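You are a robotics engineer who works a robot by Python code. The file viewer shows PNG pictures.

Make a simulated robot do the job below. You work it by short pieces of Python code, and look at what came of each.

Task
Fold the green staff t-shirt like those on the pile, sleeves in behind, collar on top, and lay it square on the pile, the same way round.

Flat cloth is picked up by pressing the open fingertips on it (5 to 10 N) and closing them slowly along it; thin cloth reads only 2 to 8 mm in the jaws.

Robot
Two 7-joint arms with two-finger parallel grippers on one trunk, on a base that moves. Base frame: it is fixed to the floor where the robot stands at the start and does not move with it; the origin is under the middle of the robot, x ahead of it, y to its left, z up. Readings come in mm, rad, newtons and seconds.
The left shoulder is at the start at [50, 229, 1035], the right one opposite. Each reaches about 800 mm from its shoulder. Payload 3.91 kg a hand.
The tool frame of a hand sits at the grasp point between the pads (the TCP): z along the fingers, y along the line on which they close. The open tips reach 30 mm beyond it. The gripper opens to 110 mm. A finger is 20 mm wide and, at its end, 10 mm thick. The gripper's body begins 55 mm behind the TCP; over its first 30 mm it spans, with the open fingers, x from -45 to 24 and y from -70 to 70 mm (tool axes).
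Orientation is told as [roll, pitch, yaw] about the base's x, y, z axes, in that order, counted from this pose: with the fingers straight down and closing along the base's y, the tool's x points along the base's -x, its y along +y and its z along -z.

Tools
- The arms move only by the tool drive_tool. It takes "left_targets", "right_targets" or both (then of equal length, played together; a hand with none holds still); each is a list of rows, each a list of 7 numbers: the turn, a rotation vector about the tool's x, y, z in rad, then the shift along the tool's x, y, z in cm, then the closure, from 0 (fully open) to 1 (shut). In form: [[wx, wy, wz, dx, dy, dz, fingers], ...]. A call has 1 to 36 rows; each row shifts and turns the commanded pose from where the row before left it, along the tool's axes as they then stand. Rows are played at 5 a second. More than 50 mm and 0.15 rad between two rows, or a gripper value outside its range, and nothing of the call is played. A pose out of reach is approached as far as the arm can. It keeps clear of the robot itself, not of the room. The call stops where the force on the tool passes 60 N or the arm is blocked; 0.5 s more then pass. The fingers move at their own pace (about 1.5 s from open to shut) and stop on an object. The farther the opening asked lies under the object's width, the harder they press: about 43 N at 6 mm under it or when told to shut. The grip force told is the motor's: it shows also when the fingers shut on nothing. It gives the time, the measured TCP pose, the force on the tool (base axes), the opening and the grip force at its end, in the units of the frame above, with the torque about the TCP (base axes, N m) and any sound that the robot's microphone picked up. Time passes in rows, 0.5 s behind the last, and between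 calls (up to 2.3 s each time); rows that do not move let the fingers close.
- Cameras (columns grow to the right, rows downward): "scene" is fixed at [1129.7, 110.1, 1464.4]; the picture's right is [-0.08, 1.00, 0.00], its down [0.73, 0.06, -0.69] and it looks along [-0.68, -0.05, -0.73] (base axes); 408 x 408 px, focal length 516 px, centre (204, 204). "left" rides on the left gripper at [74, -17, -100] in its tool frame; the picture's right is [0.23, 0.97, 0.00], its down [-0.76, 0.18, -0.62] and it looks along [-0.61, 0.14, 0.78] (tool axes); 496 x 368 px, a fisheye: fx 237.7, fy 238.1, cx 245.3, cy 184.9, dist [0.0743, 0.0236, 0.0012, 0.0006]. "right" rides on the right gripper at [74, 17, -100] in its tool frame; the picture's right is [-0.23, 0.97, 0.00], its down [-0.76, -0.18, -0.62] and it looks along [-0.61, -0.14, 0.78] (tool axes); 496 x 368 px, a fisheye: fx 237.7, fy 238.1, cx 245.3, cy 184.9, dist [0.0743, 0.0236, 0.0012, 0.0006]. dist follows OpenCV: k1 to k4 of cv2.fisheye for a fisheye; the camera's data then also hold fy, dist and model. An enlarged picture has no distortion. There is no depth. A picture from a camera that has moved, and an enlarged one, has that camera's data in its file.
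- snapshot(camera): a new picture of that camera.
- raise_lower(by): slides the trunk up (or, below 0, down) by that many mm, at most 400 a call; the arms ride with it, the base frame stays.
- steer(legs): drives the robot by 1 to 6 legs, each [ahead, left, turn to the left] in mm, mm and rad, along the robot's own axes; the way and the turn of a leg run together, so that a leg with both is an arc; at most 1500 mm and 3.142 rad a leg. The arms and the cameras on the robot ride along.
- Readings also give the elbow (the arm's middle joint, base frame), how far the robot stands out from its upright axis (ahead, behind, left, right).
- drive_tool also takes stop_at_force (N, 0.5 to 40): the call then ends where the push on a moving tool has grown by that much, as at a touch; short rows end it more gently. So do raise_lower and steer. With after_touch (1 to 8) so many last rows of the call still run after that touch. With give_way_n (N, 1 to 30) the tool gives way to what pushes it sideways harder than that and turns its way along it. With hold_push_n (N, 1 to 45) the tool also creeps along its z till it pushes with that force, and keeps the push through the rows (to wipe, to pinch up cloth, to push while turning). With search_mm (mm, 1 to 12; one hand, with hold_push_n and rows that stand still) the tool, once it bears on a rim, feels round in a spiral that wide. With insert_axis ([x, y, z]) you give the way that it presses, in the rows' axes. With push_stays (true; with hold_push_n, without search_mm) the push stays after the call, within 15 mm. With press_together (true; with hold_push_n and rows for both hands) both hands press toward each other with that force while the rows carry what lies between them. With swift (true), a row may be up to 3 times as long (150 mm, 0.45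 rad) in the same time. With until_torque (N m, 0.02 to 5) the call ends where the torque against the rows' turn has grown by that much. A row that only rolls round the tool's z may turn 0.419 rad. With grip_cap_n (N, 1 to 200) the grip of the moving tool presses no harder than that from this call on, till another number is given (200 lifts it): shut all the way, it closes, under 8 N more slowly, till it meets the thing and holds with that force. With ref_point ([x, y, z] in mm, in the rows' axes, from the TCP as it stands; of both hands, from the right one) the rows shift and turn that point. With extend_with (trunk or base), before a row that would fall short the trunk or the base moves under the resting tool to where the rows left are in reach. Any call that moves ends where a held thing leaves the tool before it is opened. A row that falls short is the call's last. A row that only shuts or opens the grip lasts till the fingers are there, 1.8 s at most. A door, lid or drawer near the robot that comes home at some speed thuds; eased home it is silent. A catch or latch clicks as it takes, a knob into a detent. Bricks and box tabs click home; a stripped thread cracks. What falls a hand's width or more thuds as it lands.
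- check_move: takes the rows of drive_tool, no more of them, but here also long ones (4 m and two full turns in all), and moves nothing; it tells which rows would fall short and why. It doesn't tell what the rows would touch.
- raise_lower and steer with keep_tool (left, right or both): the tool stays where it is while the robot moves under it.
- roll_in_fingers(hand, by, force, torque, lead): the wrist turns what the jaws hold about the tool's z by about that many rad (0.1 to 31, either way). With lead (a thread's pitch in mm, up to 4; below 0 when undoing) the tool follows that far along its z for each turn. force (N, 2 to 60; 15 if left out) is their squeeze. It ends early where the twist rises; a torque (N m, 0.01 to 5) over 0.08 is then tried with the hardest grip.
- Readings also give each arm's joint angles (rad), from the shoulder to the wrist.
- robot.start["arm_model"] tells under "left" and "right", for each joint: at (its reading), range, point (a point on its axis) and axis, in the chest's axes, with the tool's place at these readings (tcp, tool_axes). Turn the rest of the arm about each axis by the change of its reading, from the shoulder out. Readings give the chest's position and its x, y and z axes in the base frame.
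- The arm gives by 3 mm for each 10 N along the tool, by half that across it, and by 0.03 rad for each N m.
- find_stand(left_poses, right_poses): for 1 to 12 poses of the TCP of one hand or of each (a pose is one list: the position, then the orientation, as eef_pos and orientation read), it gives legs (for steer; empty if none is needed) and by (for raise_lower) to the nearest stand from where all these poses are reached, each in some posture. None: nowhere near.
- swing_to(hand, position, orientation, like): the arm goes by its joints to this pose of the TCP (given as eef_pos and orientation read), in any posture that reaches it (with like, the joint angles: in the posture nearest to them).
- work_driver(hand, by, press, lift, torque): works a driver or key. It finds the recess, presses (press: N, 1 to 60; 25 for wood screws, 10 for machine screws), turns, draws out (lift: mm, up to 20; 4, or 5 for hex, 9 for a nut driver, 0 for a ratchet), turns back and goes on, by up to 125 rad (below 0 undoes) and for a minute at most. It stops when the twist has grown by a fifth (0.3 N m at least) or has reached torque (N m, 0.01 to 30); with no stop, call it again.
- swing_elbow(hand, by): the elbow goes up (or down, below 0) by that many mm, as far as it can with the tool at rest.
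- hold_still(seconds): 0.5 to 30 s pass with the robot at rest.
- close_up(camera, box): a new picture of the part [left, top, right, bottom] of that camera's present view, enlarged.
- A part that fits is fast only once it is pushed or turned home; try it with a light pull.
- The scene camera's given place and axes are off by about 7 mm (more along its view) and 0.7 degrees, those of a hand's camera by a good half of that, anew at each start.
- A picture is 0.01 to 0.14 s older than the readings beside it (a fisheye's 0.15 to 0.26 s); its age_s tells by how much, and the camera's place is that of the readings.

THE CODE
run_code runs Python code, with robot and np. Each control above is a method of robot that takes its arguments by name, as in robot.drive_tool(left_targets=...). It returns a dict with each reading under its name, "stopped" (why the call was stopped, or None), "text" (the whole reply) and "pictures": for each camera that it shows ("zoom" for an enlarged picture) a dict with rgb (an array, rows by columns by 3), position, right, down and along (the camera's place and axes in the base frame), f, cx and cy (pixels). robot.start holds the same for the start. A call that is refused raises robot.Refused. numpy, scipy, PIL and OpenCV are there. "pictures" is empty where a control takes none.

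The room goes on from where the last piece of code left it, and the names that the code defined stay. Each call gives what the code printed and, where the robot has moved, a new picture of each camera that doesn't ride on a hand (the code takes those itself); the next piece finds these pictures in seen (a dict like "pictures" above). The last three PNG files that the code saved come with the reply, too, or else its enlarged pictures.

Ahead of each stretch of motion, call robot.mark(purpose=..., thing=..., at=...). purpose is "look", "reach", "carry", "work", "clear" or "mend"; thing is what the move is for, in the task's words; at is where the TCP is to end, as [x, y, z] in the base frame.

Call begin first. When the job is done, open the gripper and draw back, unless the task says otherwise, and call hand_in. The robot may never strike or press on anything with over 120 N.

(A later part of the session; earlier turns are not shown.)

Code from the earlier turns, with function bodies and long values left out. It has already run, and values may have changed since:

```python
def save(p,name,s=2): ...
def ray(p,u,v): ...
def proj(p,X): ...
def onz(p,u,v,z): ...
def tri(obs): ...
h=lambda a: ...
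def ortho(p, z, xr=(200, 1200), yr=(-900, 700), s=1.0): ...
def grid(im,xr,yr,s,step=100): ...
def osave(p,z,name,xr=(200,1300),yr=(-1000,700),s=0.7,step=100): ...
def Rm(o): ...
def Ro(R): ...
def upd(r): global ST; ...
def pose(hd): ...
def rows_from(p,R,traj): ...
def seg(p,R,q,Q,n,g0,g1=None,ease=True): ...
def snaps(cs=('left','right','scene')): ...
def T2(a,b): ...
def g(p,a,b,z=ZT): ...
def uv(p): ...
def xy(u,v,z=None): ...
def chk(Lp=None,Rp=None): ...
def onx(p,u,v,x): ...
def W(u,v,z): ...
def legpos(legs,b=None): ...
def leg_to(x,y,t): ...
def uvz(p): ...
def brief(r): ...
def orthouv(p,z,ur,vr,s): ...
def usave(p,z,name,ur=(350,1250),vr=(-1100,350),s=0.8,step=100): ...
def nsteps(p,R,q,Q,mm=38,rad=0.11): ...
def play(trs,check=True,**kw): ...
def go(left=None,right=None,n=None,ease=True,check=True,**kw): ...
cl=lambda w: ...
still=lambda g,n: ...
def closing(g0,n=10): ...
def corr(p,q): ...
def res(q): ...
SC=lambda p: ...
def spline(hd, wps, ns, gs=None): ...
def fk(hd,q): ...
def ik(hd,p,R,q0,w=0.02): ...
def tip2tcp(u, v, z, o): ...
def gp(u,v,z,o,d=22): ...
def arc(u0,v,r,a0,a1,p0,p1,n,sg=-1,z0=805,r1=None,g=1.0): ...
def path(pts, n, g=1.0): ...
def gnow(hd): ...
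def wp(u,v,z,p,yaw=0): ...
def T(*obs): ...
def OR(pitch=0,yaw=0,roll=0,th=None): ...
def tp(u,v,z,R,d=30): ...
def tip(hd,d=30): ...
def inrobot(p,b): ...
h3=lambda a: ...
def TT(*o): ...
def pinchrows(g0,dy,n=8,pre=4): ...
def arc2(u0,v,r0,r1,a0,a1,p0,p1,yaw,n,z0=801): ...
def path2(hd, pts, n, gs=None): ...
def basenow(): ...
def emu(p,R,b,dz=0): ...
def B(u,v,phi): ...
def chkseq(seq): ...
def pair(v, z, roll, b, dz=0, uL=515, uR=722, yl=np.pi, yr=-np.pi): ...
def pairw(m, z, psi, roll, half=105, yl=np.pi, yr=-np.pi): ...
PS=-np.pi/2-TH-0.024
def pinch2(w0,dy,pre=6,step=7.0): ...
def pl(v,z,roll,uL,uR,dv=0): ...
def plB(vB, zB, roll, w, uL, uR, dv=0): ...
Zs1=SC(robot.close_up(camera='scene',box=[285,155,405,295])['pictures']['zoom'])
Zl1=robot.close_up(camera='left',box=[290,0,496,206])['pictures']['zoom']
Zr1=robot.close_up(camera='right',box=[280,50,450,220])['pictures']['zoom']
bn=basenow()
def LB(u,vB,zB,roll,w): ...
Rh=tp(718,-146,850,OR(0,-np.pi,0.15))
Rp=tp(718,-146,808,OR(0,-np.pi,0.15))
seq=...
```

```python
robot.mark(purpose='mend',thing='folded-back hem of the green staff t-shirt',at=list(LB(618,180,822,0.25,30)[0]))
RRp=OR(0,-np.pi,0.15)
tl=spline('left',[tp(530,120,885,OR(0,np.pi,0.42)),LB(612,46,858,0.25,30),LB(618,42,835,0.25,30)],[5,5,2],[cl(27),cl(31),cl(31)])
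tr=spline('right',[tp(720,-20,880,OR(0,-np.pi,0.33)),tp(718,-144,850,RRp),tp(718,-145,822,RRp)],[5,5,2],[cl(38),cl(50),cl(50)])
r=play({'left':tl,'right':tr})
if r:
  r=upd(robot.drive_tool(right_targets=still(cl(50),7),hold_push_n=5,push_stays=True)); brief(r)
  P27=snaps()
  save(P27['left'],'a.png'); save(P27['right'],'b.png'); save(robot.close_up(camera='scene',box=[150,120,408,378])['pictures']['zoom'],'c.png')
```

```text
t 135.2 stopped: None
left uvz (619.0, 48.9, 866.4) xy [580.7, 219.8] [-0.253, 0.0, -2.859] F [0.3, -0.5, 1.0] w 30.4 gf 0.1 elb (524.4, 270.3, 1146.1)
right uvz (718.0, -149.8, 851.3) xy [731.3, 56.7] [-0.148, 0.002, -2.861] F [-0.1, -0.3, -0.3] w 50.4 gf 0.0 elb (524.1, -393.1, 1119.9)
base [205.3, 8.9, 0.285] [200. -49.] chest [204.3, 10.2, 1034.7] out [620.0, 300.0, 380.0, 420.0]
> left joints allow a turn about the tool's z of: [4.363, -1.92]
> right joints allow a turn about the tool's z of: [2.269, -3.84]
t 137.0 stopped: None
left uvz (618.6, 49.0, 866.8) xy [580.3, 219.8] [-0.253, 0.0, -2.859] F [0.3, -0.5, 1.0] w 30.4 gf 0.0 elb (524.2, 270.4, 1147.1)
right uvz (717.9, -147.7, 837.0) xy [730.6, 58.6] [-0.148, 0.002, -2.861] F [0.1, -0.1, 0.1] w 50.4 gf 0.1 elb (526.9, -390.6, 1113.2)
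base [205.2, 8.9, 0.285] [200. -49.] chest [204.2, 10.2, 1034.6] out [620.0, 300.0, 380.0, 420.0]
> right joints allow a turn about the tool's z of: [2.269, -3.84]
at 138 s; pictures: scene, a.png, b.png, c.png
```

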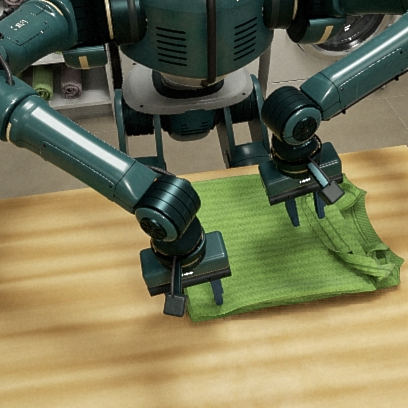

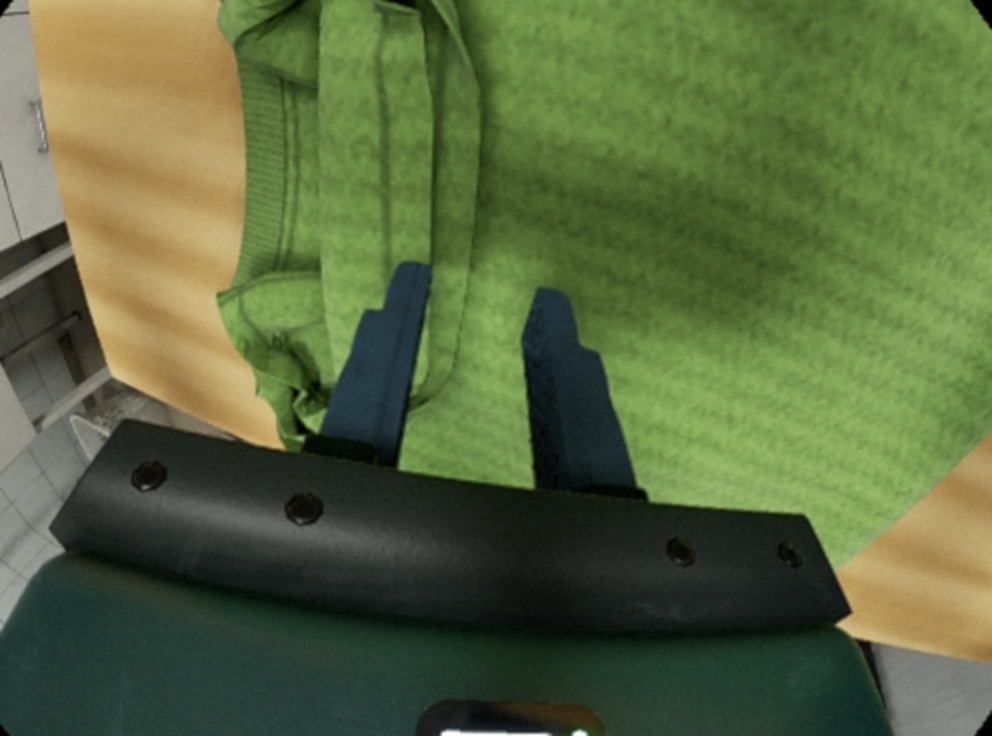

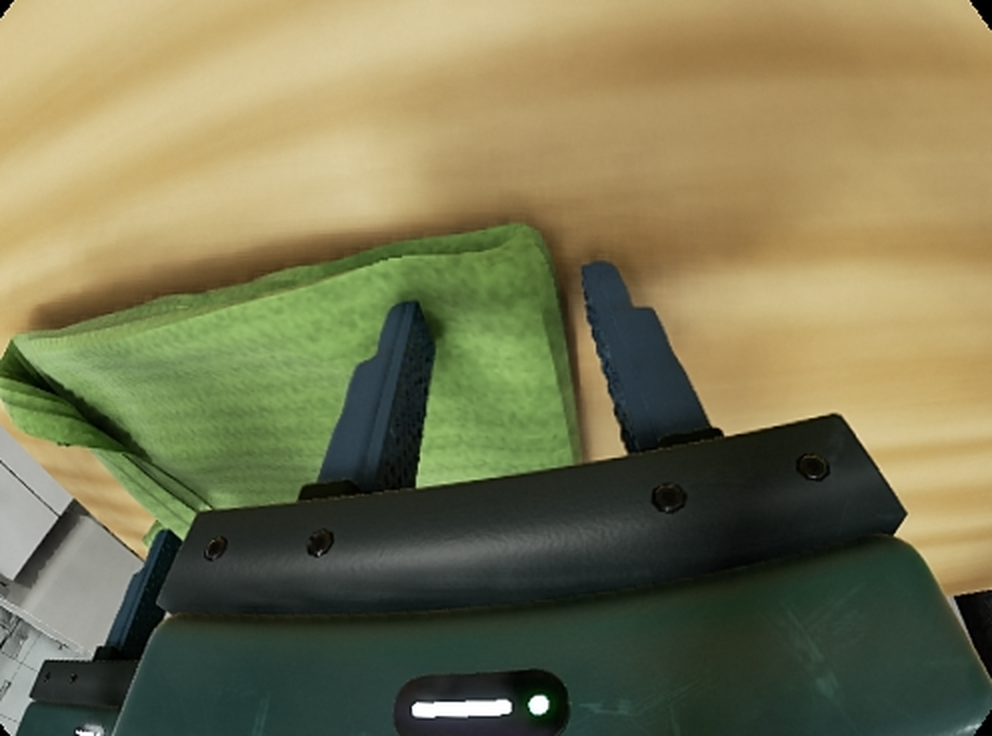

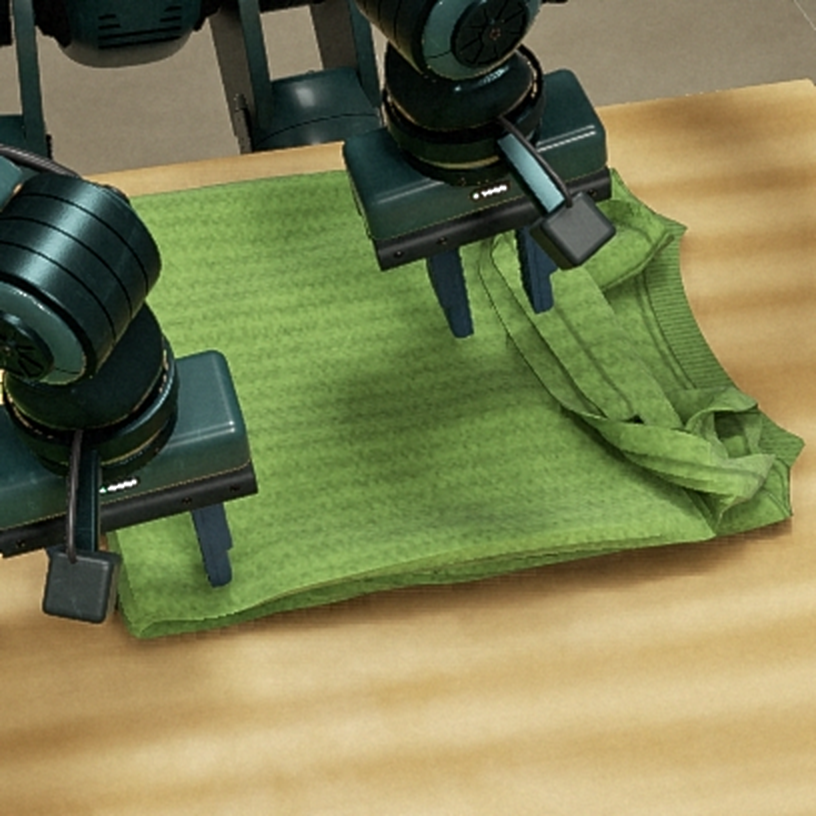

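```python
r=upd(robot.drive_tool(right_targets=still(cl(50),4),hold_push_n=5,push_stays=True)); brief(r)
tl=spline('left',[LB(618,48,813,0.25,30),LB(618,76,814,0.25,30),LB(618,104,830,0.25,30)],[3,4,4])
r=play({'left':tl})
if r:
  save(snaps(('left',))['left'],'a.png'); save(robot.close_up(camera='scene',box=[250,140,408,298])['pictures']['zoom'],'c.png')
```

```text
t 139.3 stopped: None
left uvz (617.9, 48.9, 867.1) xy [579.7, 219.5] [-0.253, 0.0, -2.859] F [0.4, -0.6, 1.2] w 30.4 gf 0.0 elb (524.2, 270.4, 1147.1)
right uvz (718.5, -146.8, 833.2) xy [730.9, 59.7] [-0.148, 0.004, -2.861] F [-0.1, -0.9, 4.1] w 50.2 gf 0.0 elb (528.2, -390.1, 1111.1)
base [205.3, 8.9, 0.285] [200. -49.] chest [204.0, 10.1, 1034.6] out [620.0, 300.0, 380.0, 420.0]
> right joints allow a turn about the tool's z of: [2.269, -3.84]
t 141.9 stopped: None
left uvz (617.8, 111.2, 863.2) xy [562.2, 279.3] [-0.253, 0.002, -2.859] F [0.2, -0.6, 0.7] w 30.4 gf 0.0 elb (501.9, 322.6, 1147.1)
right uvz (718.5, -146.8, 833.2) xy [730.9, 59.7] [-0.15, 0.004, -2.861] F [-0.1, -0.6, 4.1] w 50.2 gf 0.0 elb (528.2, -390.1, 1111.1)
base [205.2, 8.9, 0.285] [200. -49.] chest [203.7, 10.2, 1036.0] out [620.0, 300.0, 440.0, 420.0]
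> left joints allow a turn about the tool's z of: [4.189, -1.92]
at 142 s; pictures: scene, a.png, c.png
```

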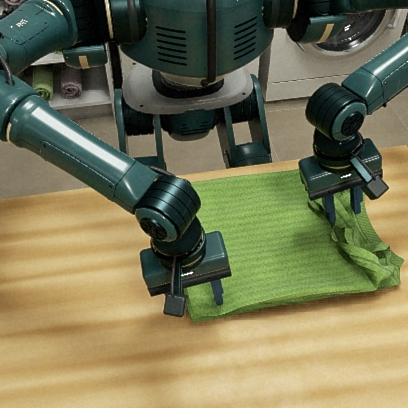

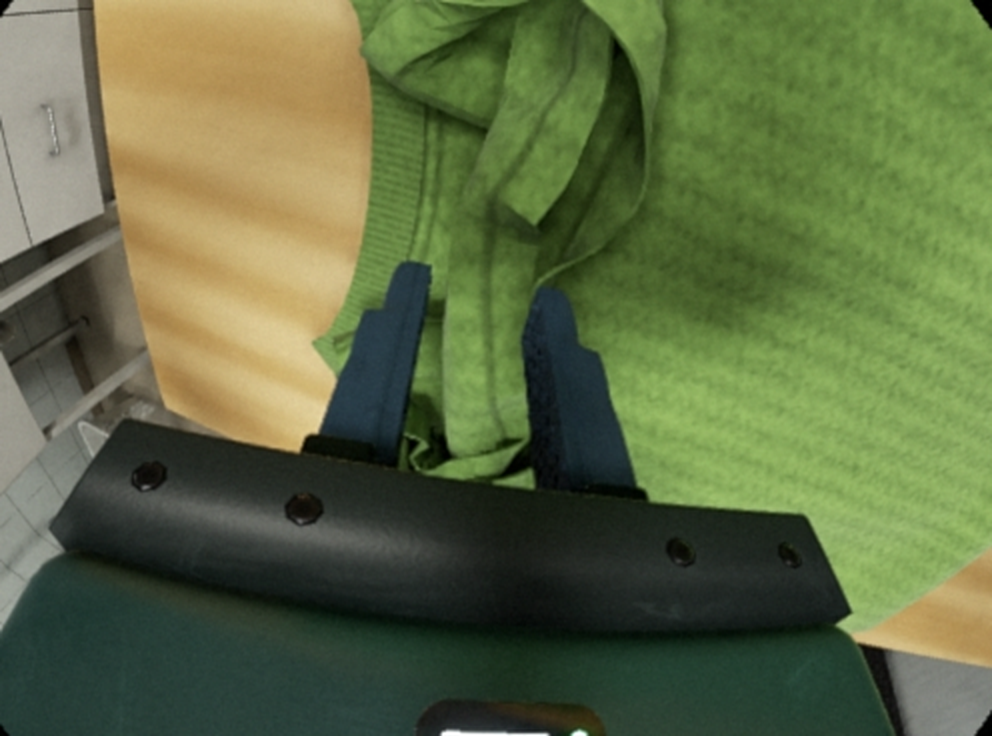

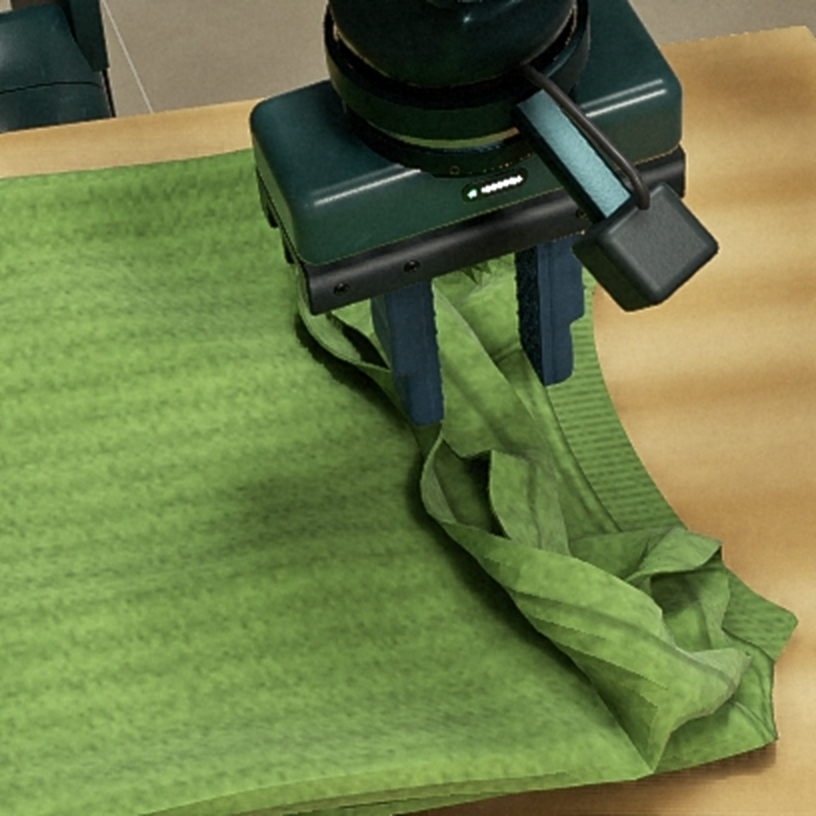

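```python
tl=spline('left',[LB(618,122,824,0.25,30),LB(618,155,817,0.25,30),LB(618,188,811,0.25,30),LB(612,200,865,0.25,30)],[3,4,4,3])
r=play({'left':tl})
if r:
  P28=snaps()
  save(P28['left'],'a.png'); save(robot.close_up(camera='scene',box=[250,140,408,298])['pictures']['zoom'],'c.png')
```

```text
t 145.2 stopped: None
left uvz (612.2, 207.9, 897.2) xy [529.8, 370.6] [-0.246, 0.0, -2.859] F [0.6, -0.6, 0.8] w 30.4 gf 0.0 elb (440.0, 398.9, 1148.0)
right uvz (718.5, -146.8, 833.2) xy [730.9, 59.7] [-0.148, 0.004, -2.861] F [-0.4, -1.1, 4.6] w 50.2 gf 0.1 elb (528.2, -390.1, 1111.1)
base [205.2, 8.9, 0.285] [200. -49.] chest [203.8, 10.3, 1035.7] out [620.0, 300.0, 520.0, 420.0]
> left joints allow a turn about the tool's z of: [4.014, -2.094]
at 145 s; pictures: scene, a.png, c.png
```

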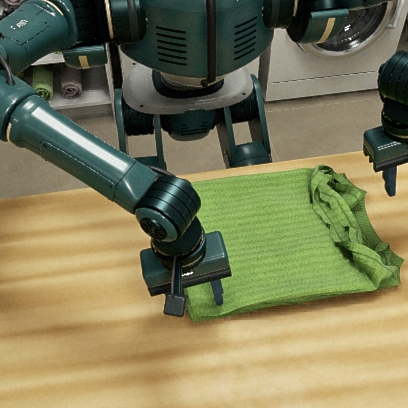

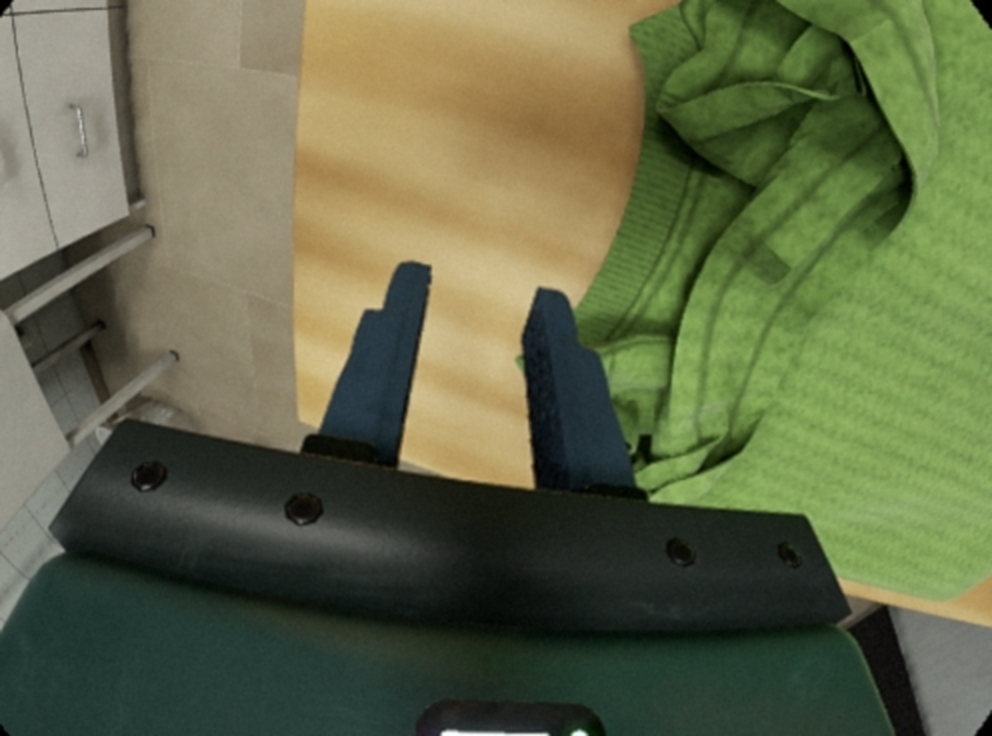

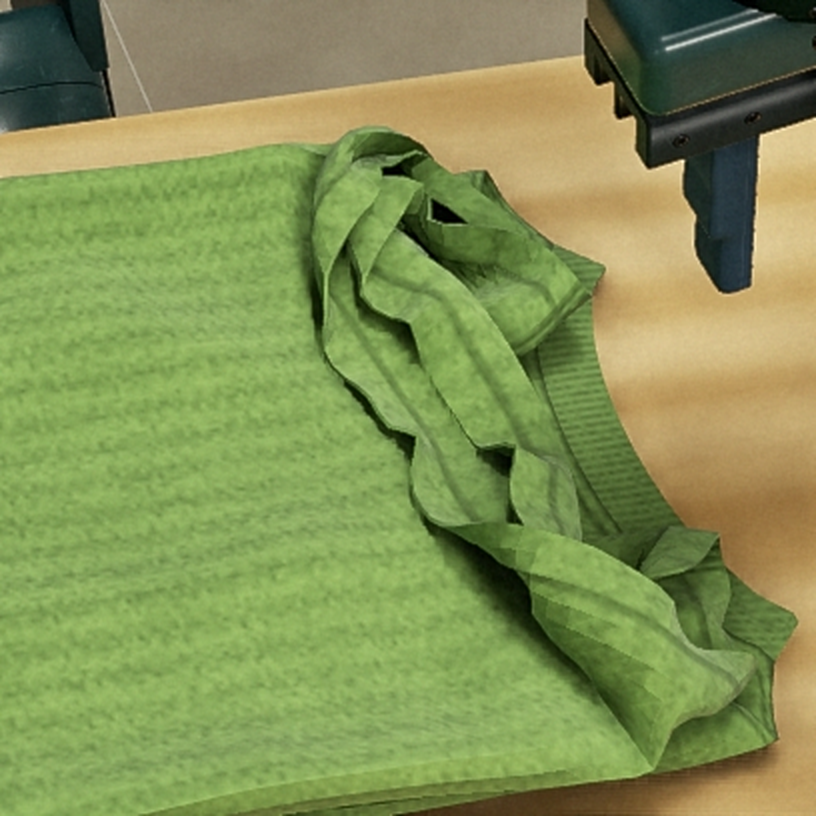

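```python
Zs1=SC(robot.close_up(camera='scene',box=[295,160,405,270])['pictures']['zoom']); save(Zs1,'a.png')
Zl1=robot.close_up(camera='left',box=[290,20,496,260])['pictures']['zoom']; save(Zl1,'b.png')
usave(SC(P28['scene']),822,'c.png',ur=(470,770),vr=(0,220),s=3.2,step=25)
```

```text
at 145 s; pictures: a.png, b.png, c.png
```

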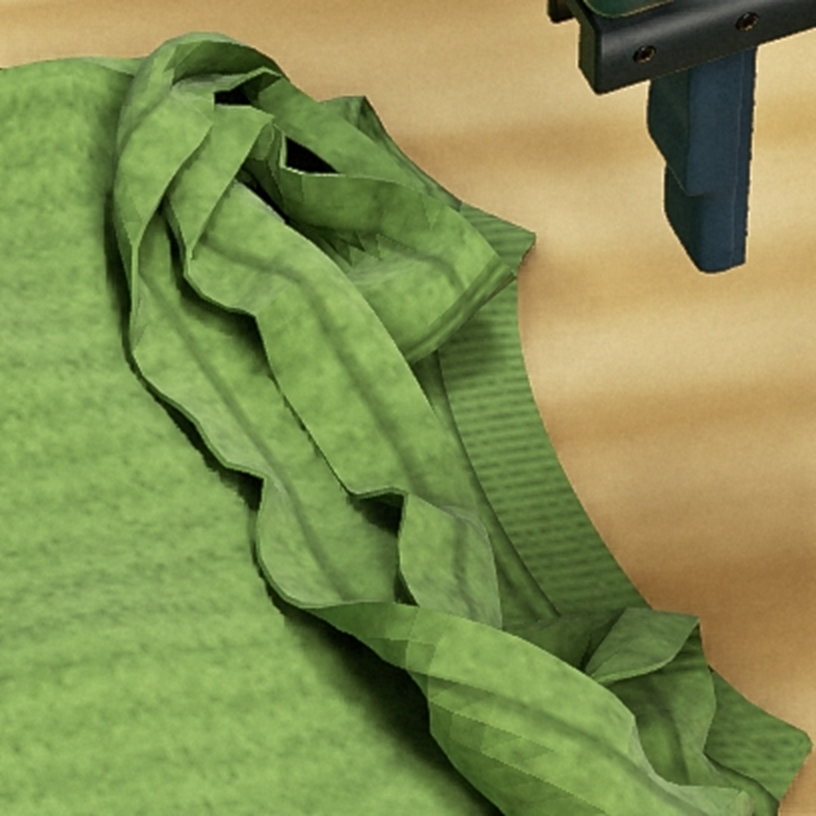

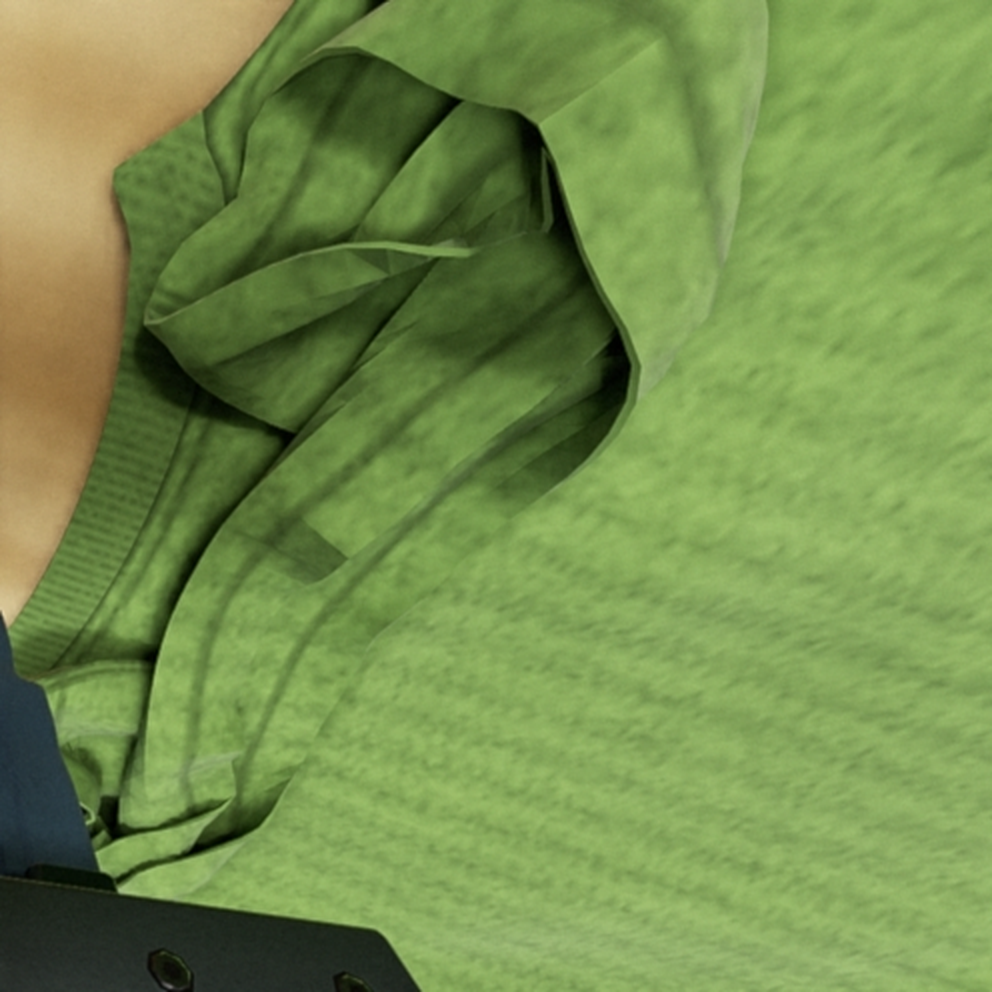

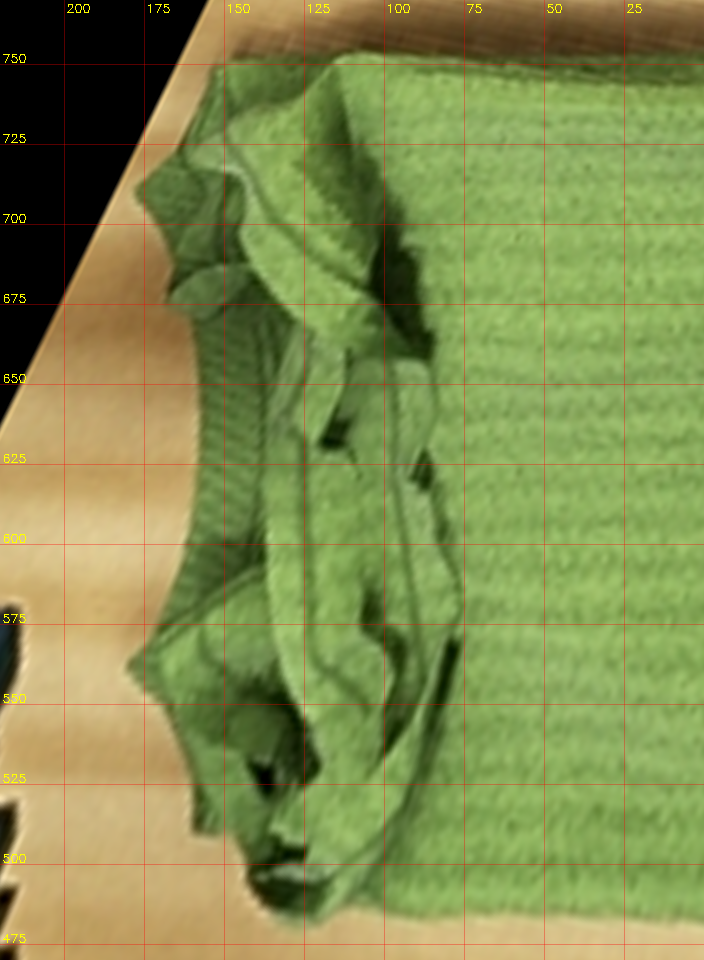

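```python
def dens(pl_,n=40):
    A=np.array(pl_,float); return np.vstack([np.linspace(A[i],A[i+1],n,endpoint=False) for i in range(len(A)-1)]+[A[-1:]])
def match(pa,ptsa,pb,polyb):
    Bp=dens(polyb,15)
    for a in ptsa:
        best=min((tri([(pa,h(a[0]),h(a[1])),(pb,h(b[0]),h(b[1]))])+(b,) for b in Bp),key=lambda t:t[1][0])
        print(a,uvz(best[0]),best[1][0],best[2].round(0))
match(Zl1,[(340,50),(450,95),(540,125),(580,260),(635,360),(600,450),(500,535),(375,645),(305,765),(265,820),(150,872)],Zs1,[(745,792),(660,775),(632,715),(600,680),(500,630),(400,605),(300,607),(262,555),(265,478),(225,465),(185,410),(135,360),(135,245),(165,195),(215,120),(215,92),(275,72)])
print('inner'); match(Zl1,[(315,582),(350,560),(235,760),(235,800),(190,850)],Zs1,[(415,605),(400,560),(405,495),(355,495),(275,380),(255,315),(190,275),(195,245),(235,180),(270,120)])
```

```text
(340, 50) (721.9, 165.4, 818.6) 5.0 [745. 792.]
(450, 95) (721.5, 150.1, 827.8) 0.0 [711. 785.]
(540, 125) (719.2, 136.9, 835.6) 0.1 [654. 763.]
(580, 260) (703.5, 124.6, 848.9) 0.1 [580. 670.]
(635, 360) (693.3, 109.3, 853.4) 0.0 [493. 628.]
(600, 450) (680.2, 98.9, 846.6) 0.1 [413. 608.]
(500, 535) (658.1, 87.5, 822.9) 0.1 [300. 607.]
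(375, 645) (623.6, 92.8, 821.2) 0.2 [265. 488.]
(305, 765) (577.3, 80.9, 814.7) 0.2 [138. 363.]
(265, 820) (558.2, 85.3, 825.0) 0.3 [135. 268.]
(150, 872) (528.8, 110.9, 835.1) 0.1 [205. 135.]
inner
(315, 582) (636.1, 119.1, 827.1) 0.0 [405. 495.]
(350, 560) (643.7, 115.4, 827.9) 0.1 [403. 521.]
(235, 760) (576.9, 106.1, 825.6) 0.2 [251. 312.]
(235, 800) (561.8, 97.3, 824.3) 0.0 [190. 275.]
(190, 850) (550.6, 109.0, 842.1) 0.1 [235. 180.]
at 145 s; pictures: none, as the robot has not moved
```

```python
robot.mark(purpose='mend',thing='folded-back hem of the green staff t-shirt',at=list(tp(686,166,826,OR(0,np.pi,-0.5))[0]))
RL0=OR(0,np.pi,0.1)
tl=spline('left',[tp(675,125,885,RL0),tp(688,107,868,RL0),tp(688,107,831,RL0)],[4,2,3],[cl(42),cl(42),cl(42)])
tl+=[(tl[-1][0],tl[-1][1],g_) for g_ in (cl(28),cl(14),1,1,1)]
r=play({'left':tl})
if r:
  save(robot.close_up(camera='left',box=[130,0,390,260])['pictures']['zoom'],'a.png'); save(robot.close_up(camera='scene',box=[250,140,408,298])['pictures']['zoom'],'c.png')
```

```text
t 154.0 stopped: None
left uvz (687.9, 103.5, 860.9) xy [631.6, 291.5] [-0.099, -0.002, -2.857] F [0.5, -0.2, 0.9] w 2.9 gf 43.2 elb (512.8, 316.2, 1126.9)
right uvz (718.4, -146.8, 833.2) xy [730.8, 59.6] [-0.15, 0.004, -2.861] F [-0.2, -1.1, 4.2] w 50.2 gf 0.0 elb (528.2, -390.1, 1111.1)
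base [205.2, 8.9, 0.285] [200. -49.] chest [203.9, 10.2, 1034.9] out [620.0, 300.0, 440.0, 420.0]
> left joints allow a turn about the tool's z of: [4.014, -2.094]
at 154 s; pictures: scene, a.png, c.png
```

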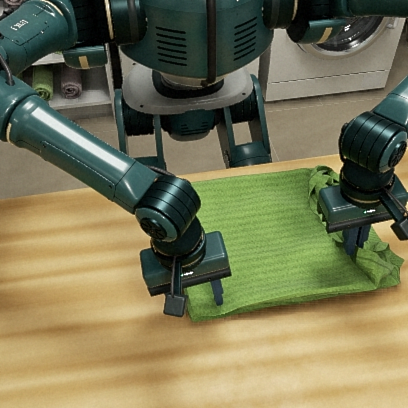

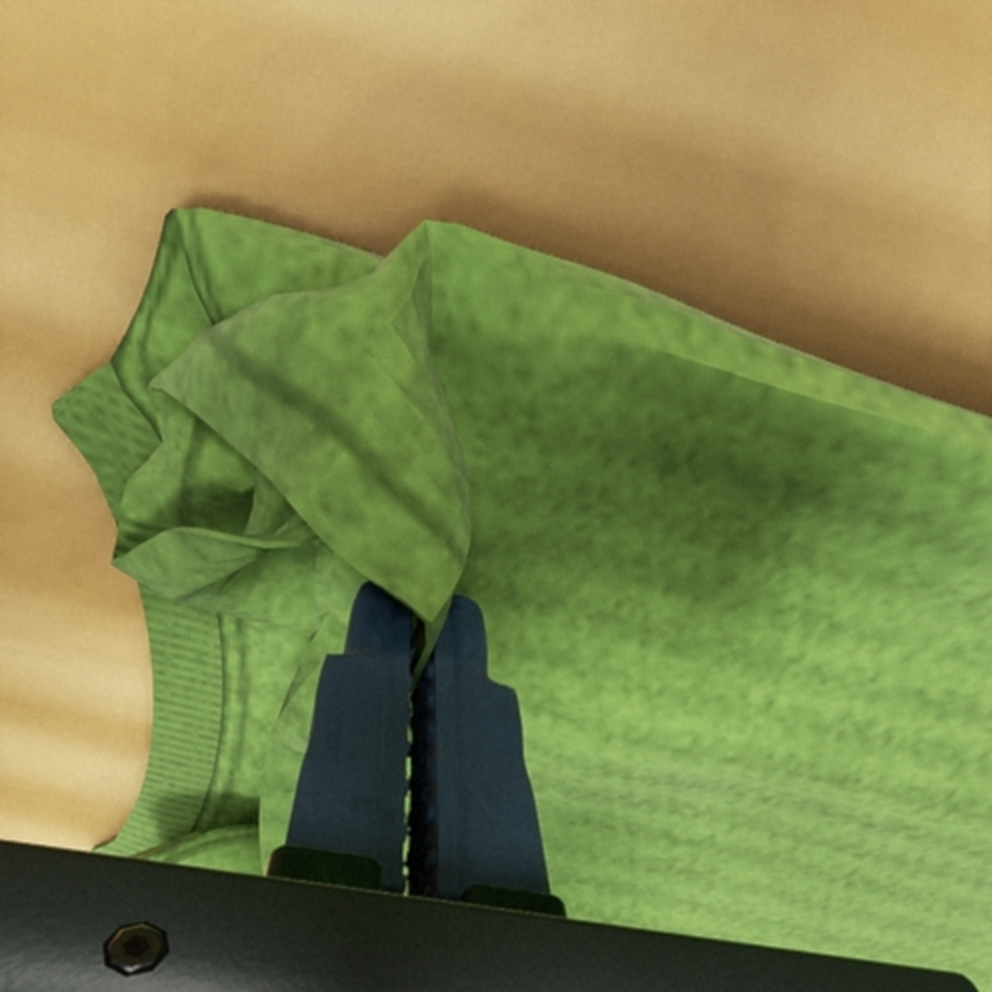

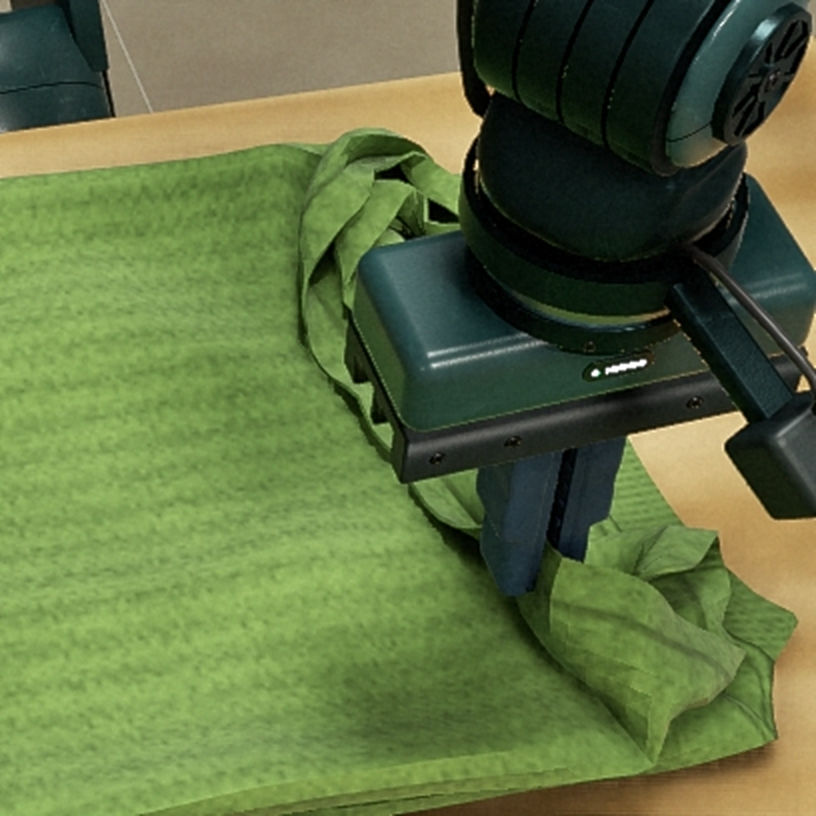

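```python
tl=spline('left',[tp(690,130,850,OR(0,np.pi,-0.2)),tp(692,162,830,OR(0,np.pi,-0.55))],[4,5])
r=play({'left':tl})
if r:
  P29=snaps(); save(P29['left'],'a.png'); save(robot.close_up(camera='scene',box=[250,140,408,298])['pictures']['zoom'],'c.png'); save(P29['right'],'b.png')
```

```text
t 156.3 stopped: None
left uvz (692.4, 177.6, 855.4) xy [615.3, 363.9] [0.551, 0.007, -2.859] F [0.6, -2.3, 0.8] w 2.9 gf 43.0 elb (436.0, 428.2, 1060.0)
right uvz (718.5, -146.5, 833.3) xy [730.8, 59.9] [-0.15, 0.004, -2.861] F [-0.4, -0.2, 4.2] w 50.4 gf 1.1 elb (528.0, -389.9, 1110.1)
base [205.3, 8.9, 0.283] [200. -49.] chest [203.7, 10.4, 1034.1] out [620.0, 300.0, 540.0, 420.0]
> left joints allow a turn about the tool's z of: [3.491, -2.793]
at 157 s; pictures: scene, a.png, c.png, b.png
```

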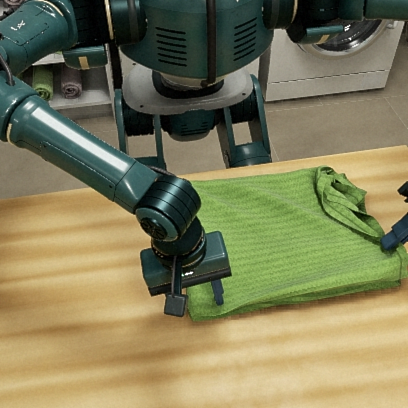

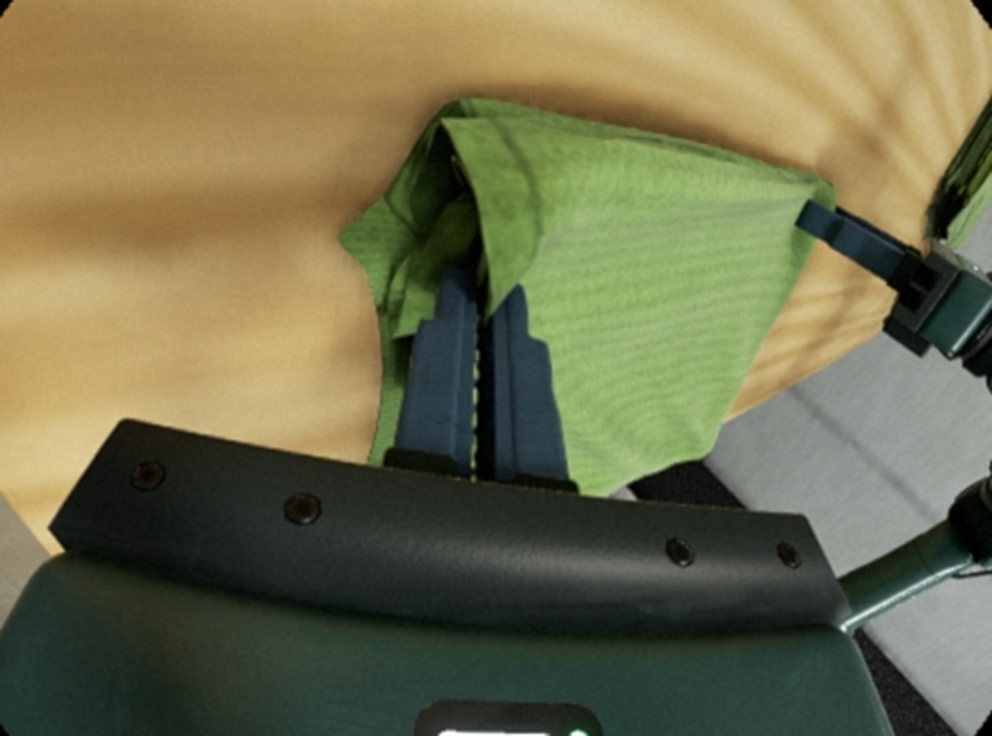

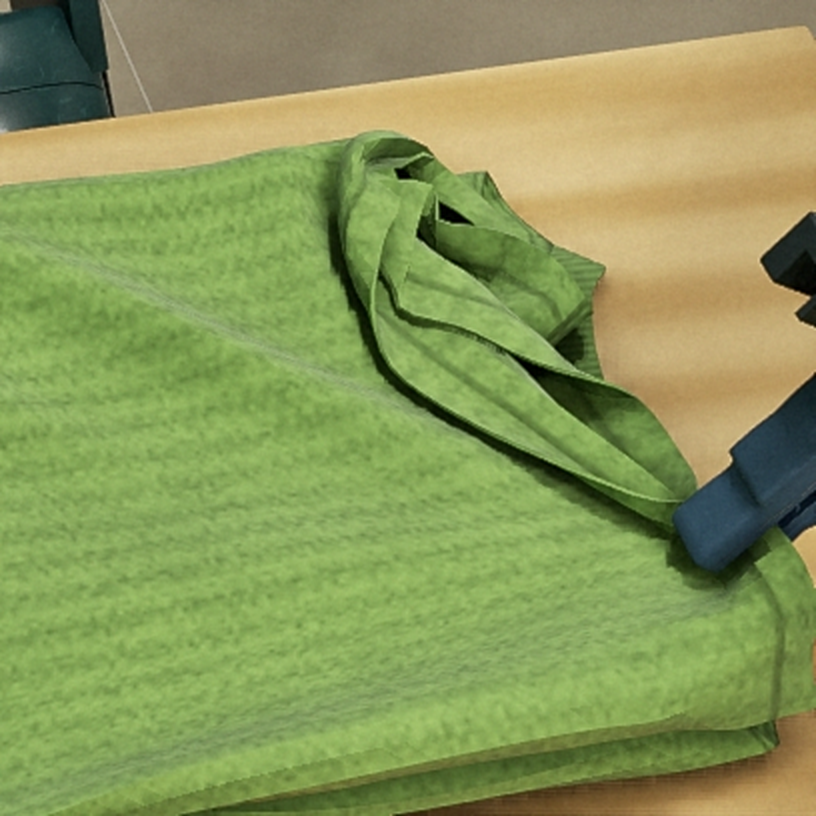

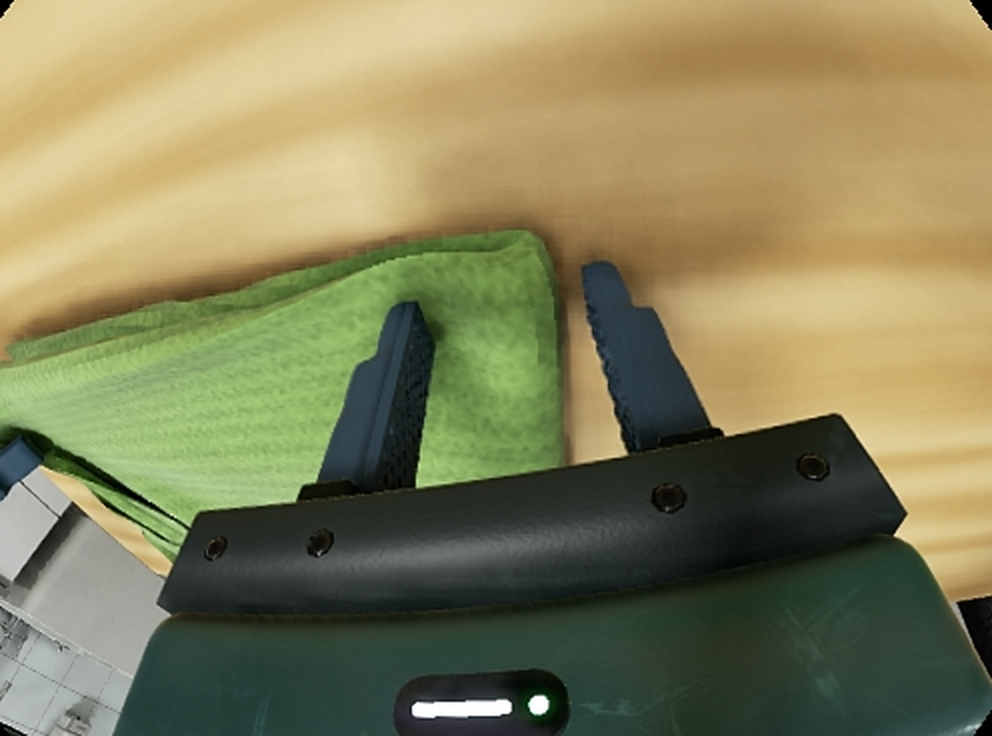

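```python
Rn=OR(0,np.pi,-0.55)
tl=spline('left',[tp(692,156,826,Rn),tp(692,160,827,Rn),tp(688,182,850,Rn),tp(600,150,888,OR(0,np.pi,-0.2)),tp(548,108,880,OR(0,np.pi,0.05))],[2,3,2,4,4],[1,cl(22),cl(22),cl(36),cl(42)])
r=play({'left':tl})
if r:
  Zl1=robot.close_up(camera='left',box=[110,0,390,280])['pictures']['zoom']; save(Zl1,'a.png')
  Zs1=SC(robot.close_up(camera='scene',box=[280,150,408,278])['pictures']['zoom']); save(Zs1,'b.png')
```

```text
t 161.1 stopped: None
left uvz (548.2, 106.9, 910.0) xy [496.6, 255.7] [-0.057, 0.0, -2.855] F [0.0, -0.7, 0.8] w 41.6 gf 0.0 elb (458.8, 377.8, 1152.9)
right uvz (718.5, -146.5, 833.2) xy [730.8, 60.0] [-0.148, 0.004, -2.861] F [-0.1, -1.7, 5.9] w 50.4 gf 0.0 elb (528.4, -389.1, 1111.0)
base [205.2, 8.9, 0.285] [200. -49.] chest [203.6, 10.2, 1035.5] out [620.0, 300.0, 490.0, 420.0]
> left joints allow a turn about the tool's z of: [4.363, -1.92]
at 161 s; pictures: scene, a.png, b.png
```

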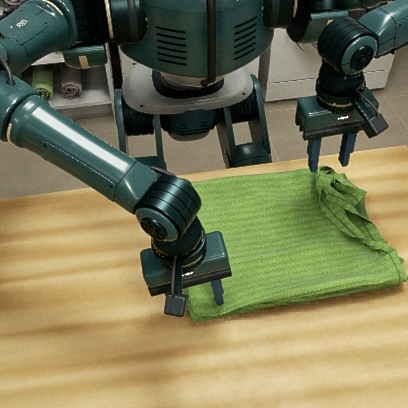

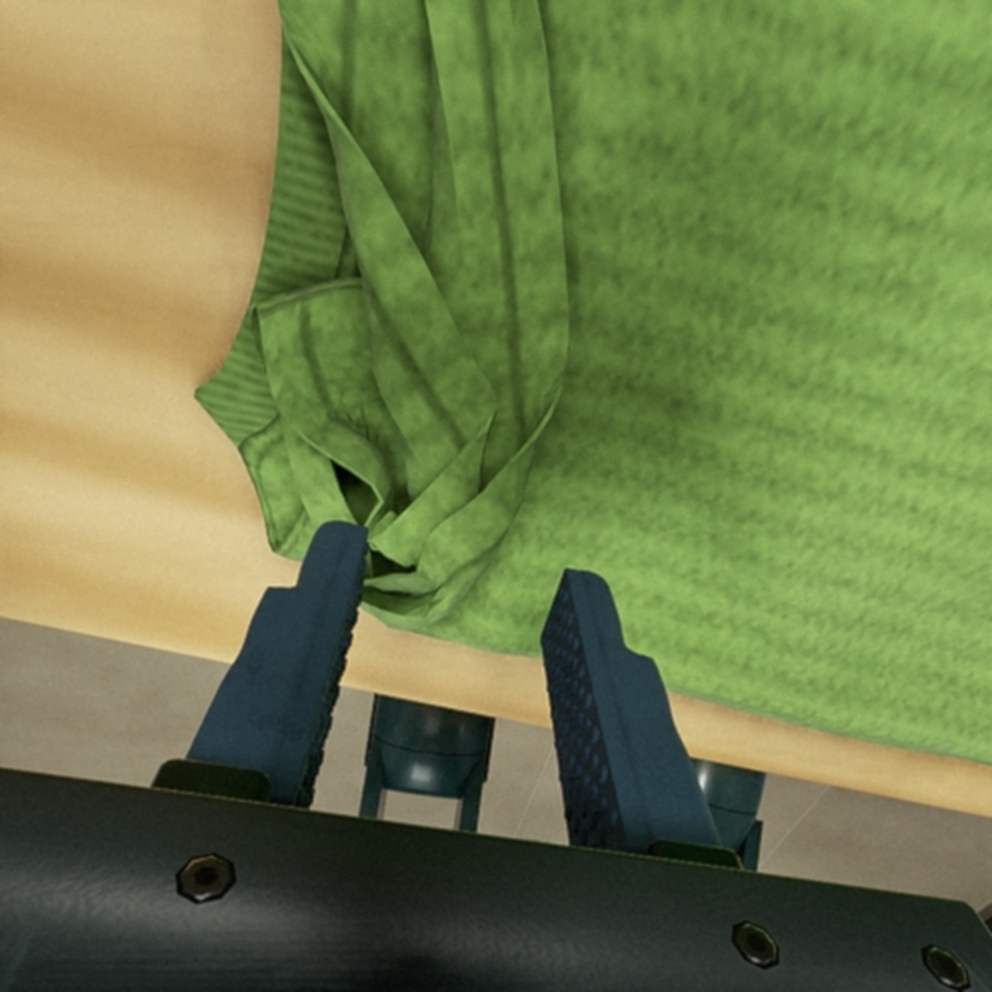

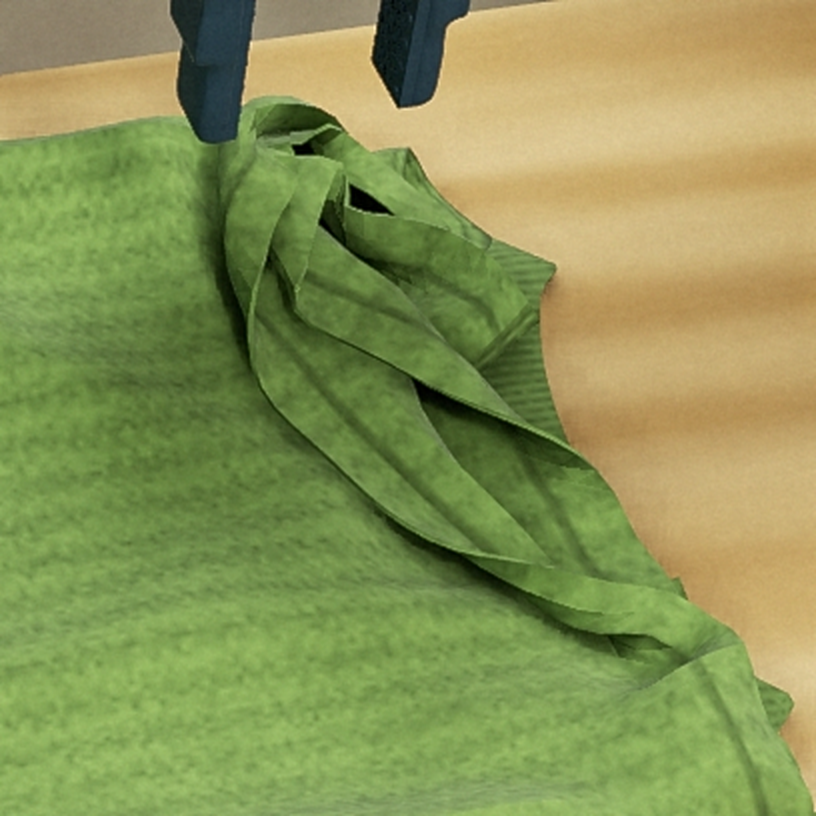

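```python
match(Zl1,[(548,100),(567,330),(556,400),(520,455),(480,497),(432,535),(415,568),(365,582)],Zs1,[(552,567),(460,553),(390,515),(310,440),(265,395),(248,330),(255,280),(275,235),(297,185),(295,157),(255,147),(335,128)])
print('inner'); match(Zl1,[(335,130),(440,310),(495,405),(440,480),(372,540)],Zs1,[(588,467),(500,418),(420,385),(298,315),(300,280),(322,215),(342,165)])
```

```text
(548, 100) (636.3, 117.0, 810.6) 0.1 [423. 533.]
(567, 330) (591.8, 97.6, 809.5) 0.2 [289. 419.]
(556, 400) (573.8, 95.2, 810.4) 0.1 [258. 369.]
(520, 455) (553.5, 100.5, 803.6) 0.1 [248. 330.]
(480, 497) (535.3, 109.5, 800.3) 0.0 [254. 287.]
(432, 535) (515.2, 122.7, 796.1) 0.0 [272. 241.]
(415, 568) (514.6, 125.5, 821.4) 0.0 [296. 174.]
(365, 582) (479.7, 145.9, 780.3) 0.1 [297. 185.]
inner
(335, 130) (619.8, 165.5, 809.7) 0.4 [576. 460.]
(440, 310) (588.8, 132.4, 814.1) 0.5 [412. 380.]
(495, 405) (570.6, 112.7, 819.3) 0.1 [322. 329.]
(440, 480) (534.7, 124.0, 793.1) 0.0 [299. 296.]
(372, 540) (496.4, 146.2, 775.0) 0.1 [315. 237.]
at 161 s; pictures: none, as the robot has not moved
```

```python
print('outer kink',T((Zl1,432,535),(Zs1,297,185)),T((Zl1,415,568),(Zs1,295,157)))
print('inner corner',T((Zl1,372,540),(Zs1,342,165)))
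print('inner kink',T((Zl1,492,425),(Zs1,298,290)),T((Zl1,495,400),(Zs1,298,315)))
print('flap corner',T((Zl1,257,308),(Zs1,537,308)))
print('collar',T((Zl1,195,393),(Zs1,556,265)))
for z in (825,835,845): print(z,[uvz(onz(Zl1,h(a),h(b),z)) for a,b in ((556,400),(520,455),(480,497),(432,535),(492,425),(440,480),(372,540))])
```

```text
outer kink ((530.0, 120.6, 830.3), [2.5, 2.5]) ((517.2, 124.2, 828.8), [1.8, 1.8])
inner corner ((520.9, 138.4, 825.9), [3.0, 3.0])
inner kink ((564.6, 109.9, 826.1), [3.3, 3.3]) ((569.4, 109.9, 821.0), [4.1, 4.1])
flap corner ((577.8, 174.6, 822.3), [4.4, 4.4])
collar ((544.5, 199.7, 801.0), [4.7, 4.7])
825 [(577.3, 97.0, 825.0), (560.5, 102.4, 825.0), (545.4, 110.6, 825.0), (529.5, 122.2, 825.0), (566.6, 112.2, 825.0), (547.5, 123.3, 825.0), (522.9, 140.4, 825.0)]
835 [(579.7, 98.1, 835.0), (563.8, 103.3, 835.0), (549.5, 111.0, 835.0), (534.5, 122.1, 835.0), (569.6, 112.6, 835.0), (551.5, 123.0, 835.0), (528.2, 139.2, 835.0)]
845 [(582.1, 99.3, 845.0), (567.1, 104.2, 845.0), (553.6, 111.5, 845.0), (539.4, 121.9, 845.0), (572.5, 112.9, 845.0), (555.5, 122.8, 845.0), (533.6, 138.1, 845.0)]
at 161 s; pictures: none, as the robot has not moved
```

```python
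robot.mark(purpose='mend',thing='folded-back hem of the green staff t-shirt',at=list(tp(546,158,826,OR(0,np.pi,-0.55))[0]))
RL0=OR(0,np.pi,0.05)
tl=spline('left',[tp(549,116,850,RL0),tp(549,116,816,RL0)],[2,3],[cl(42),cl(42)])
tl+=[(tl[-1][0],tl[-1][1],g_) for g_ in (cl(28),cl(14),1,1,1)]
r=play({'left':tl})
if r:
  save(robot.close_up(camera='left',box=[130,0,390,260])['pictures']['zoom'],'a.png')
  tl=spline('left',[tp(547,134,840,OR(0,np.pi,-0.2)),tp(544,158,826,OR(0,np.pi,-0.55))],[4,4])
  r=play({'left':tl})
  P30=snaps(); save(P30['left'],'b.png'); save(robot.close_up(camera='scene',box=[250,140,408,298])['pictures']['zoom'],'c.png')
```

```text
t 165.0 stopped: None
left uvz (549.0, 113.3, 846.6) xy [495.5, 262.1] [-0.047, 0.0, -2.862] F [0.0, -0.7, 1.7] w 4.0 gf 43.1 elb (469.7, 380.0, 1124.8)
right uvz (718.5, -146.5, 833.2) xy [730.8, 60.0] [-0.15, 0.004, -2.861] F [-0.2, -0.9, 4.3] w 50.4 gf 0.1 elb (528.2, -390.1, 1110.9)
base [205.2, 8.9, 0.285] [200. -49.] chest [203.7, 10.0, 1034.9] out [620.0, 300.0, 500.0, 420.0]
> left joints allow a turn about the tool's z of: [4.363, -1.745]
t 167.1 stopped: None
left uvz (544.9, 174.1, 851.4) xy [474.6, 319.3] [0.551, 0.002, -2.859] F [1.8, -1.9, 0.4] w 4.0 gf 42.2 elb (330.3, 480.9, 1050.9)
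right uvz (718.2, -146.1, 833.4) xy [730.4, 60.3] [-0.15, 0.004, -2.861] F [-0.7, 0.0, 5.5] w 50.4 gf 0.2 elb (528.2, -390.1, 1110.9)
base [205.3, 8.9, 0.285] [200. -49.] chest [203.8, 9.9, 1034.9] out [620.0, 300.0, 590.0, 420.0]
> left joints allow a turn about the tool's z of: [3.665, -2.269]
at 168 s; pictures: scene, a.png, b.png, c.png
```

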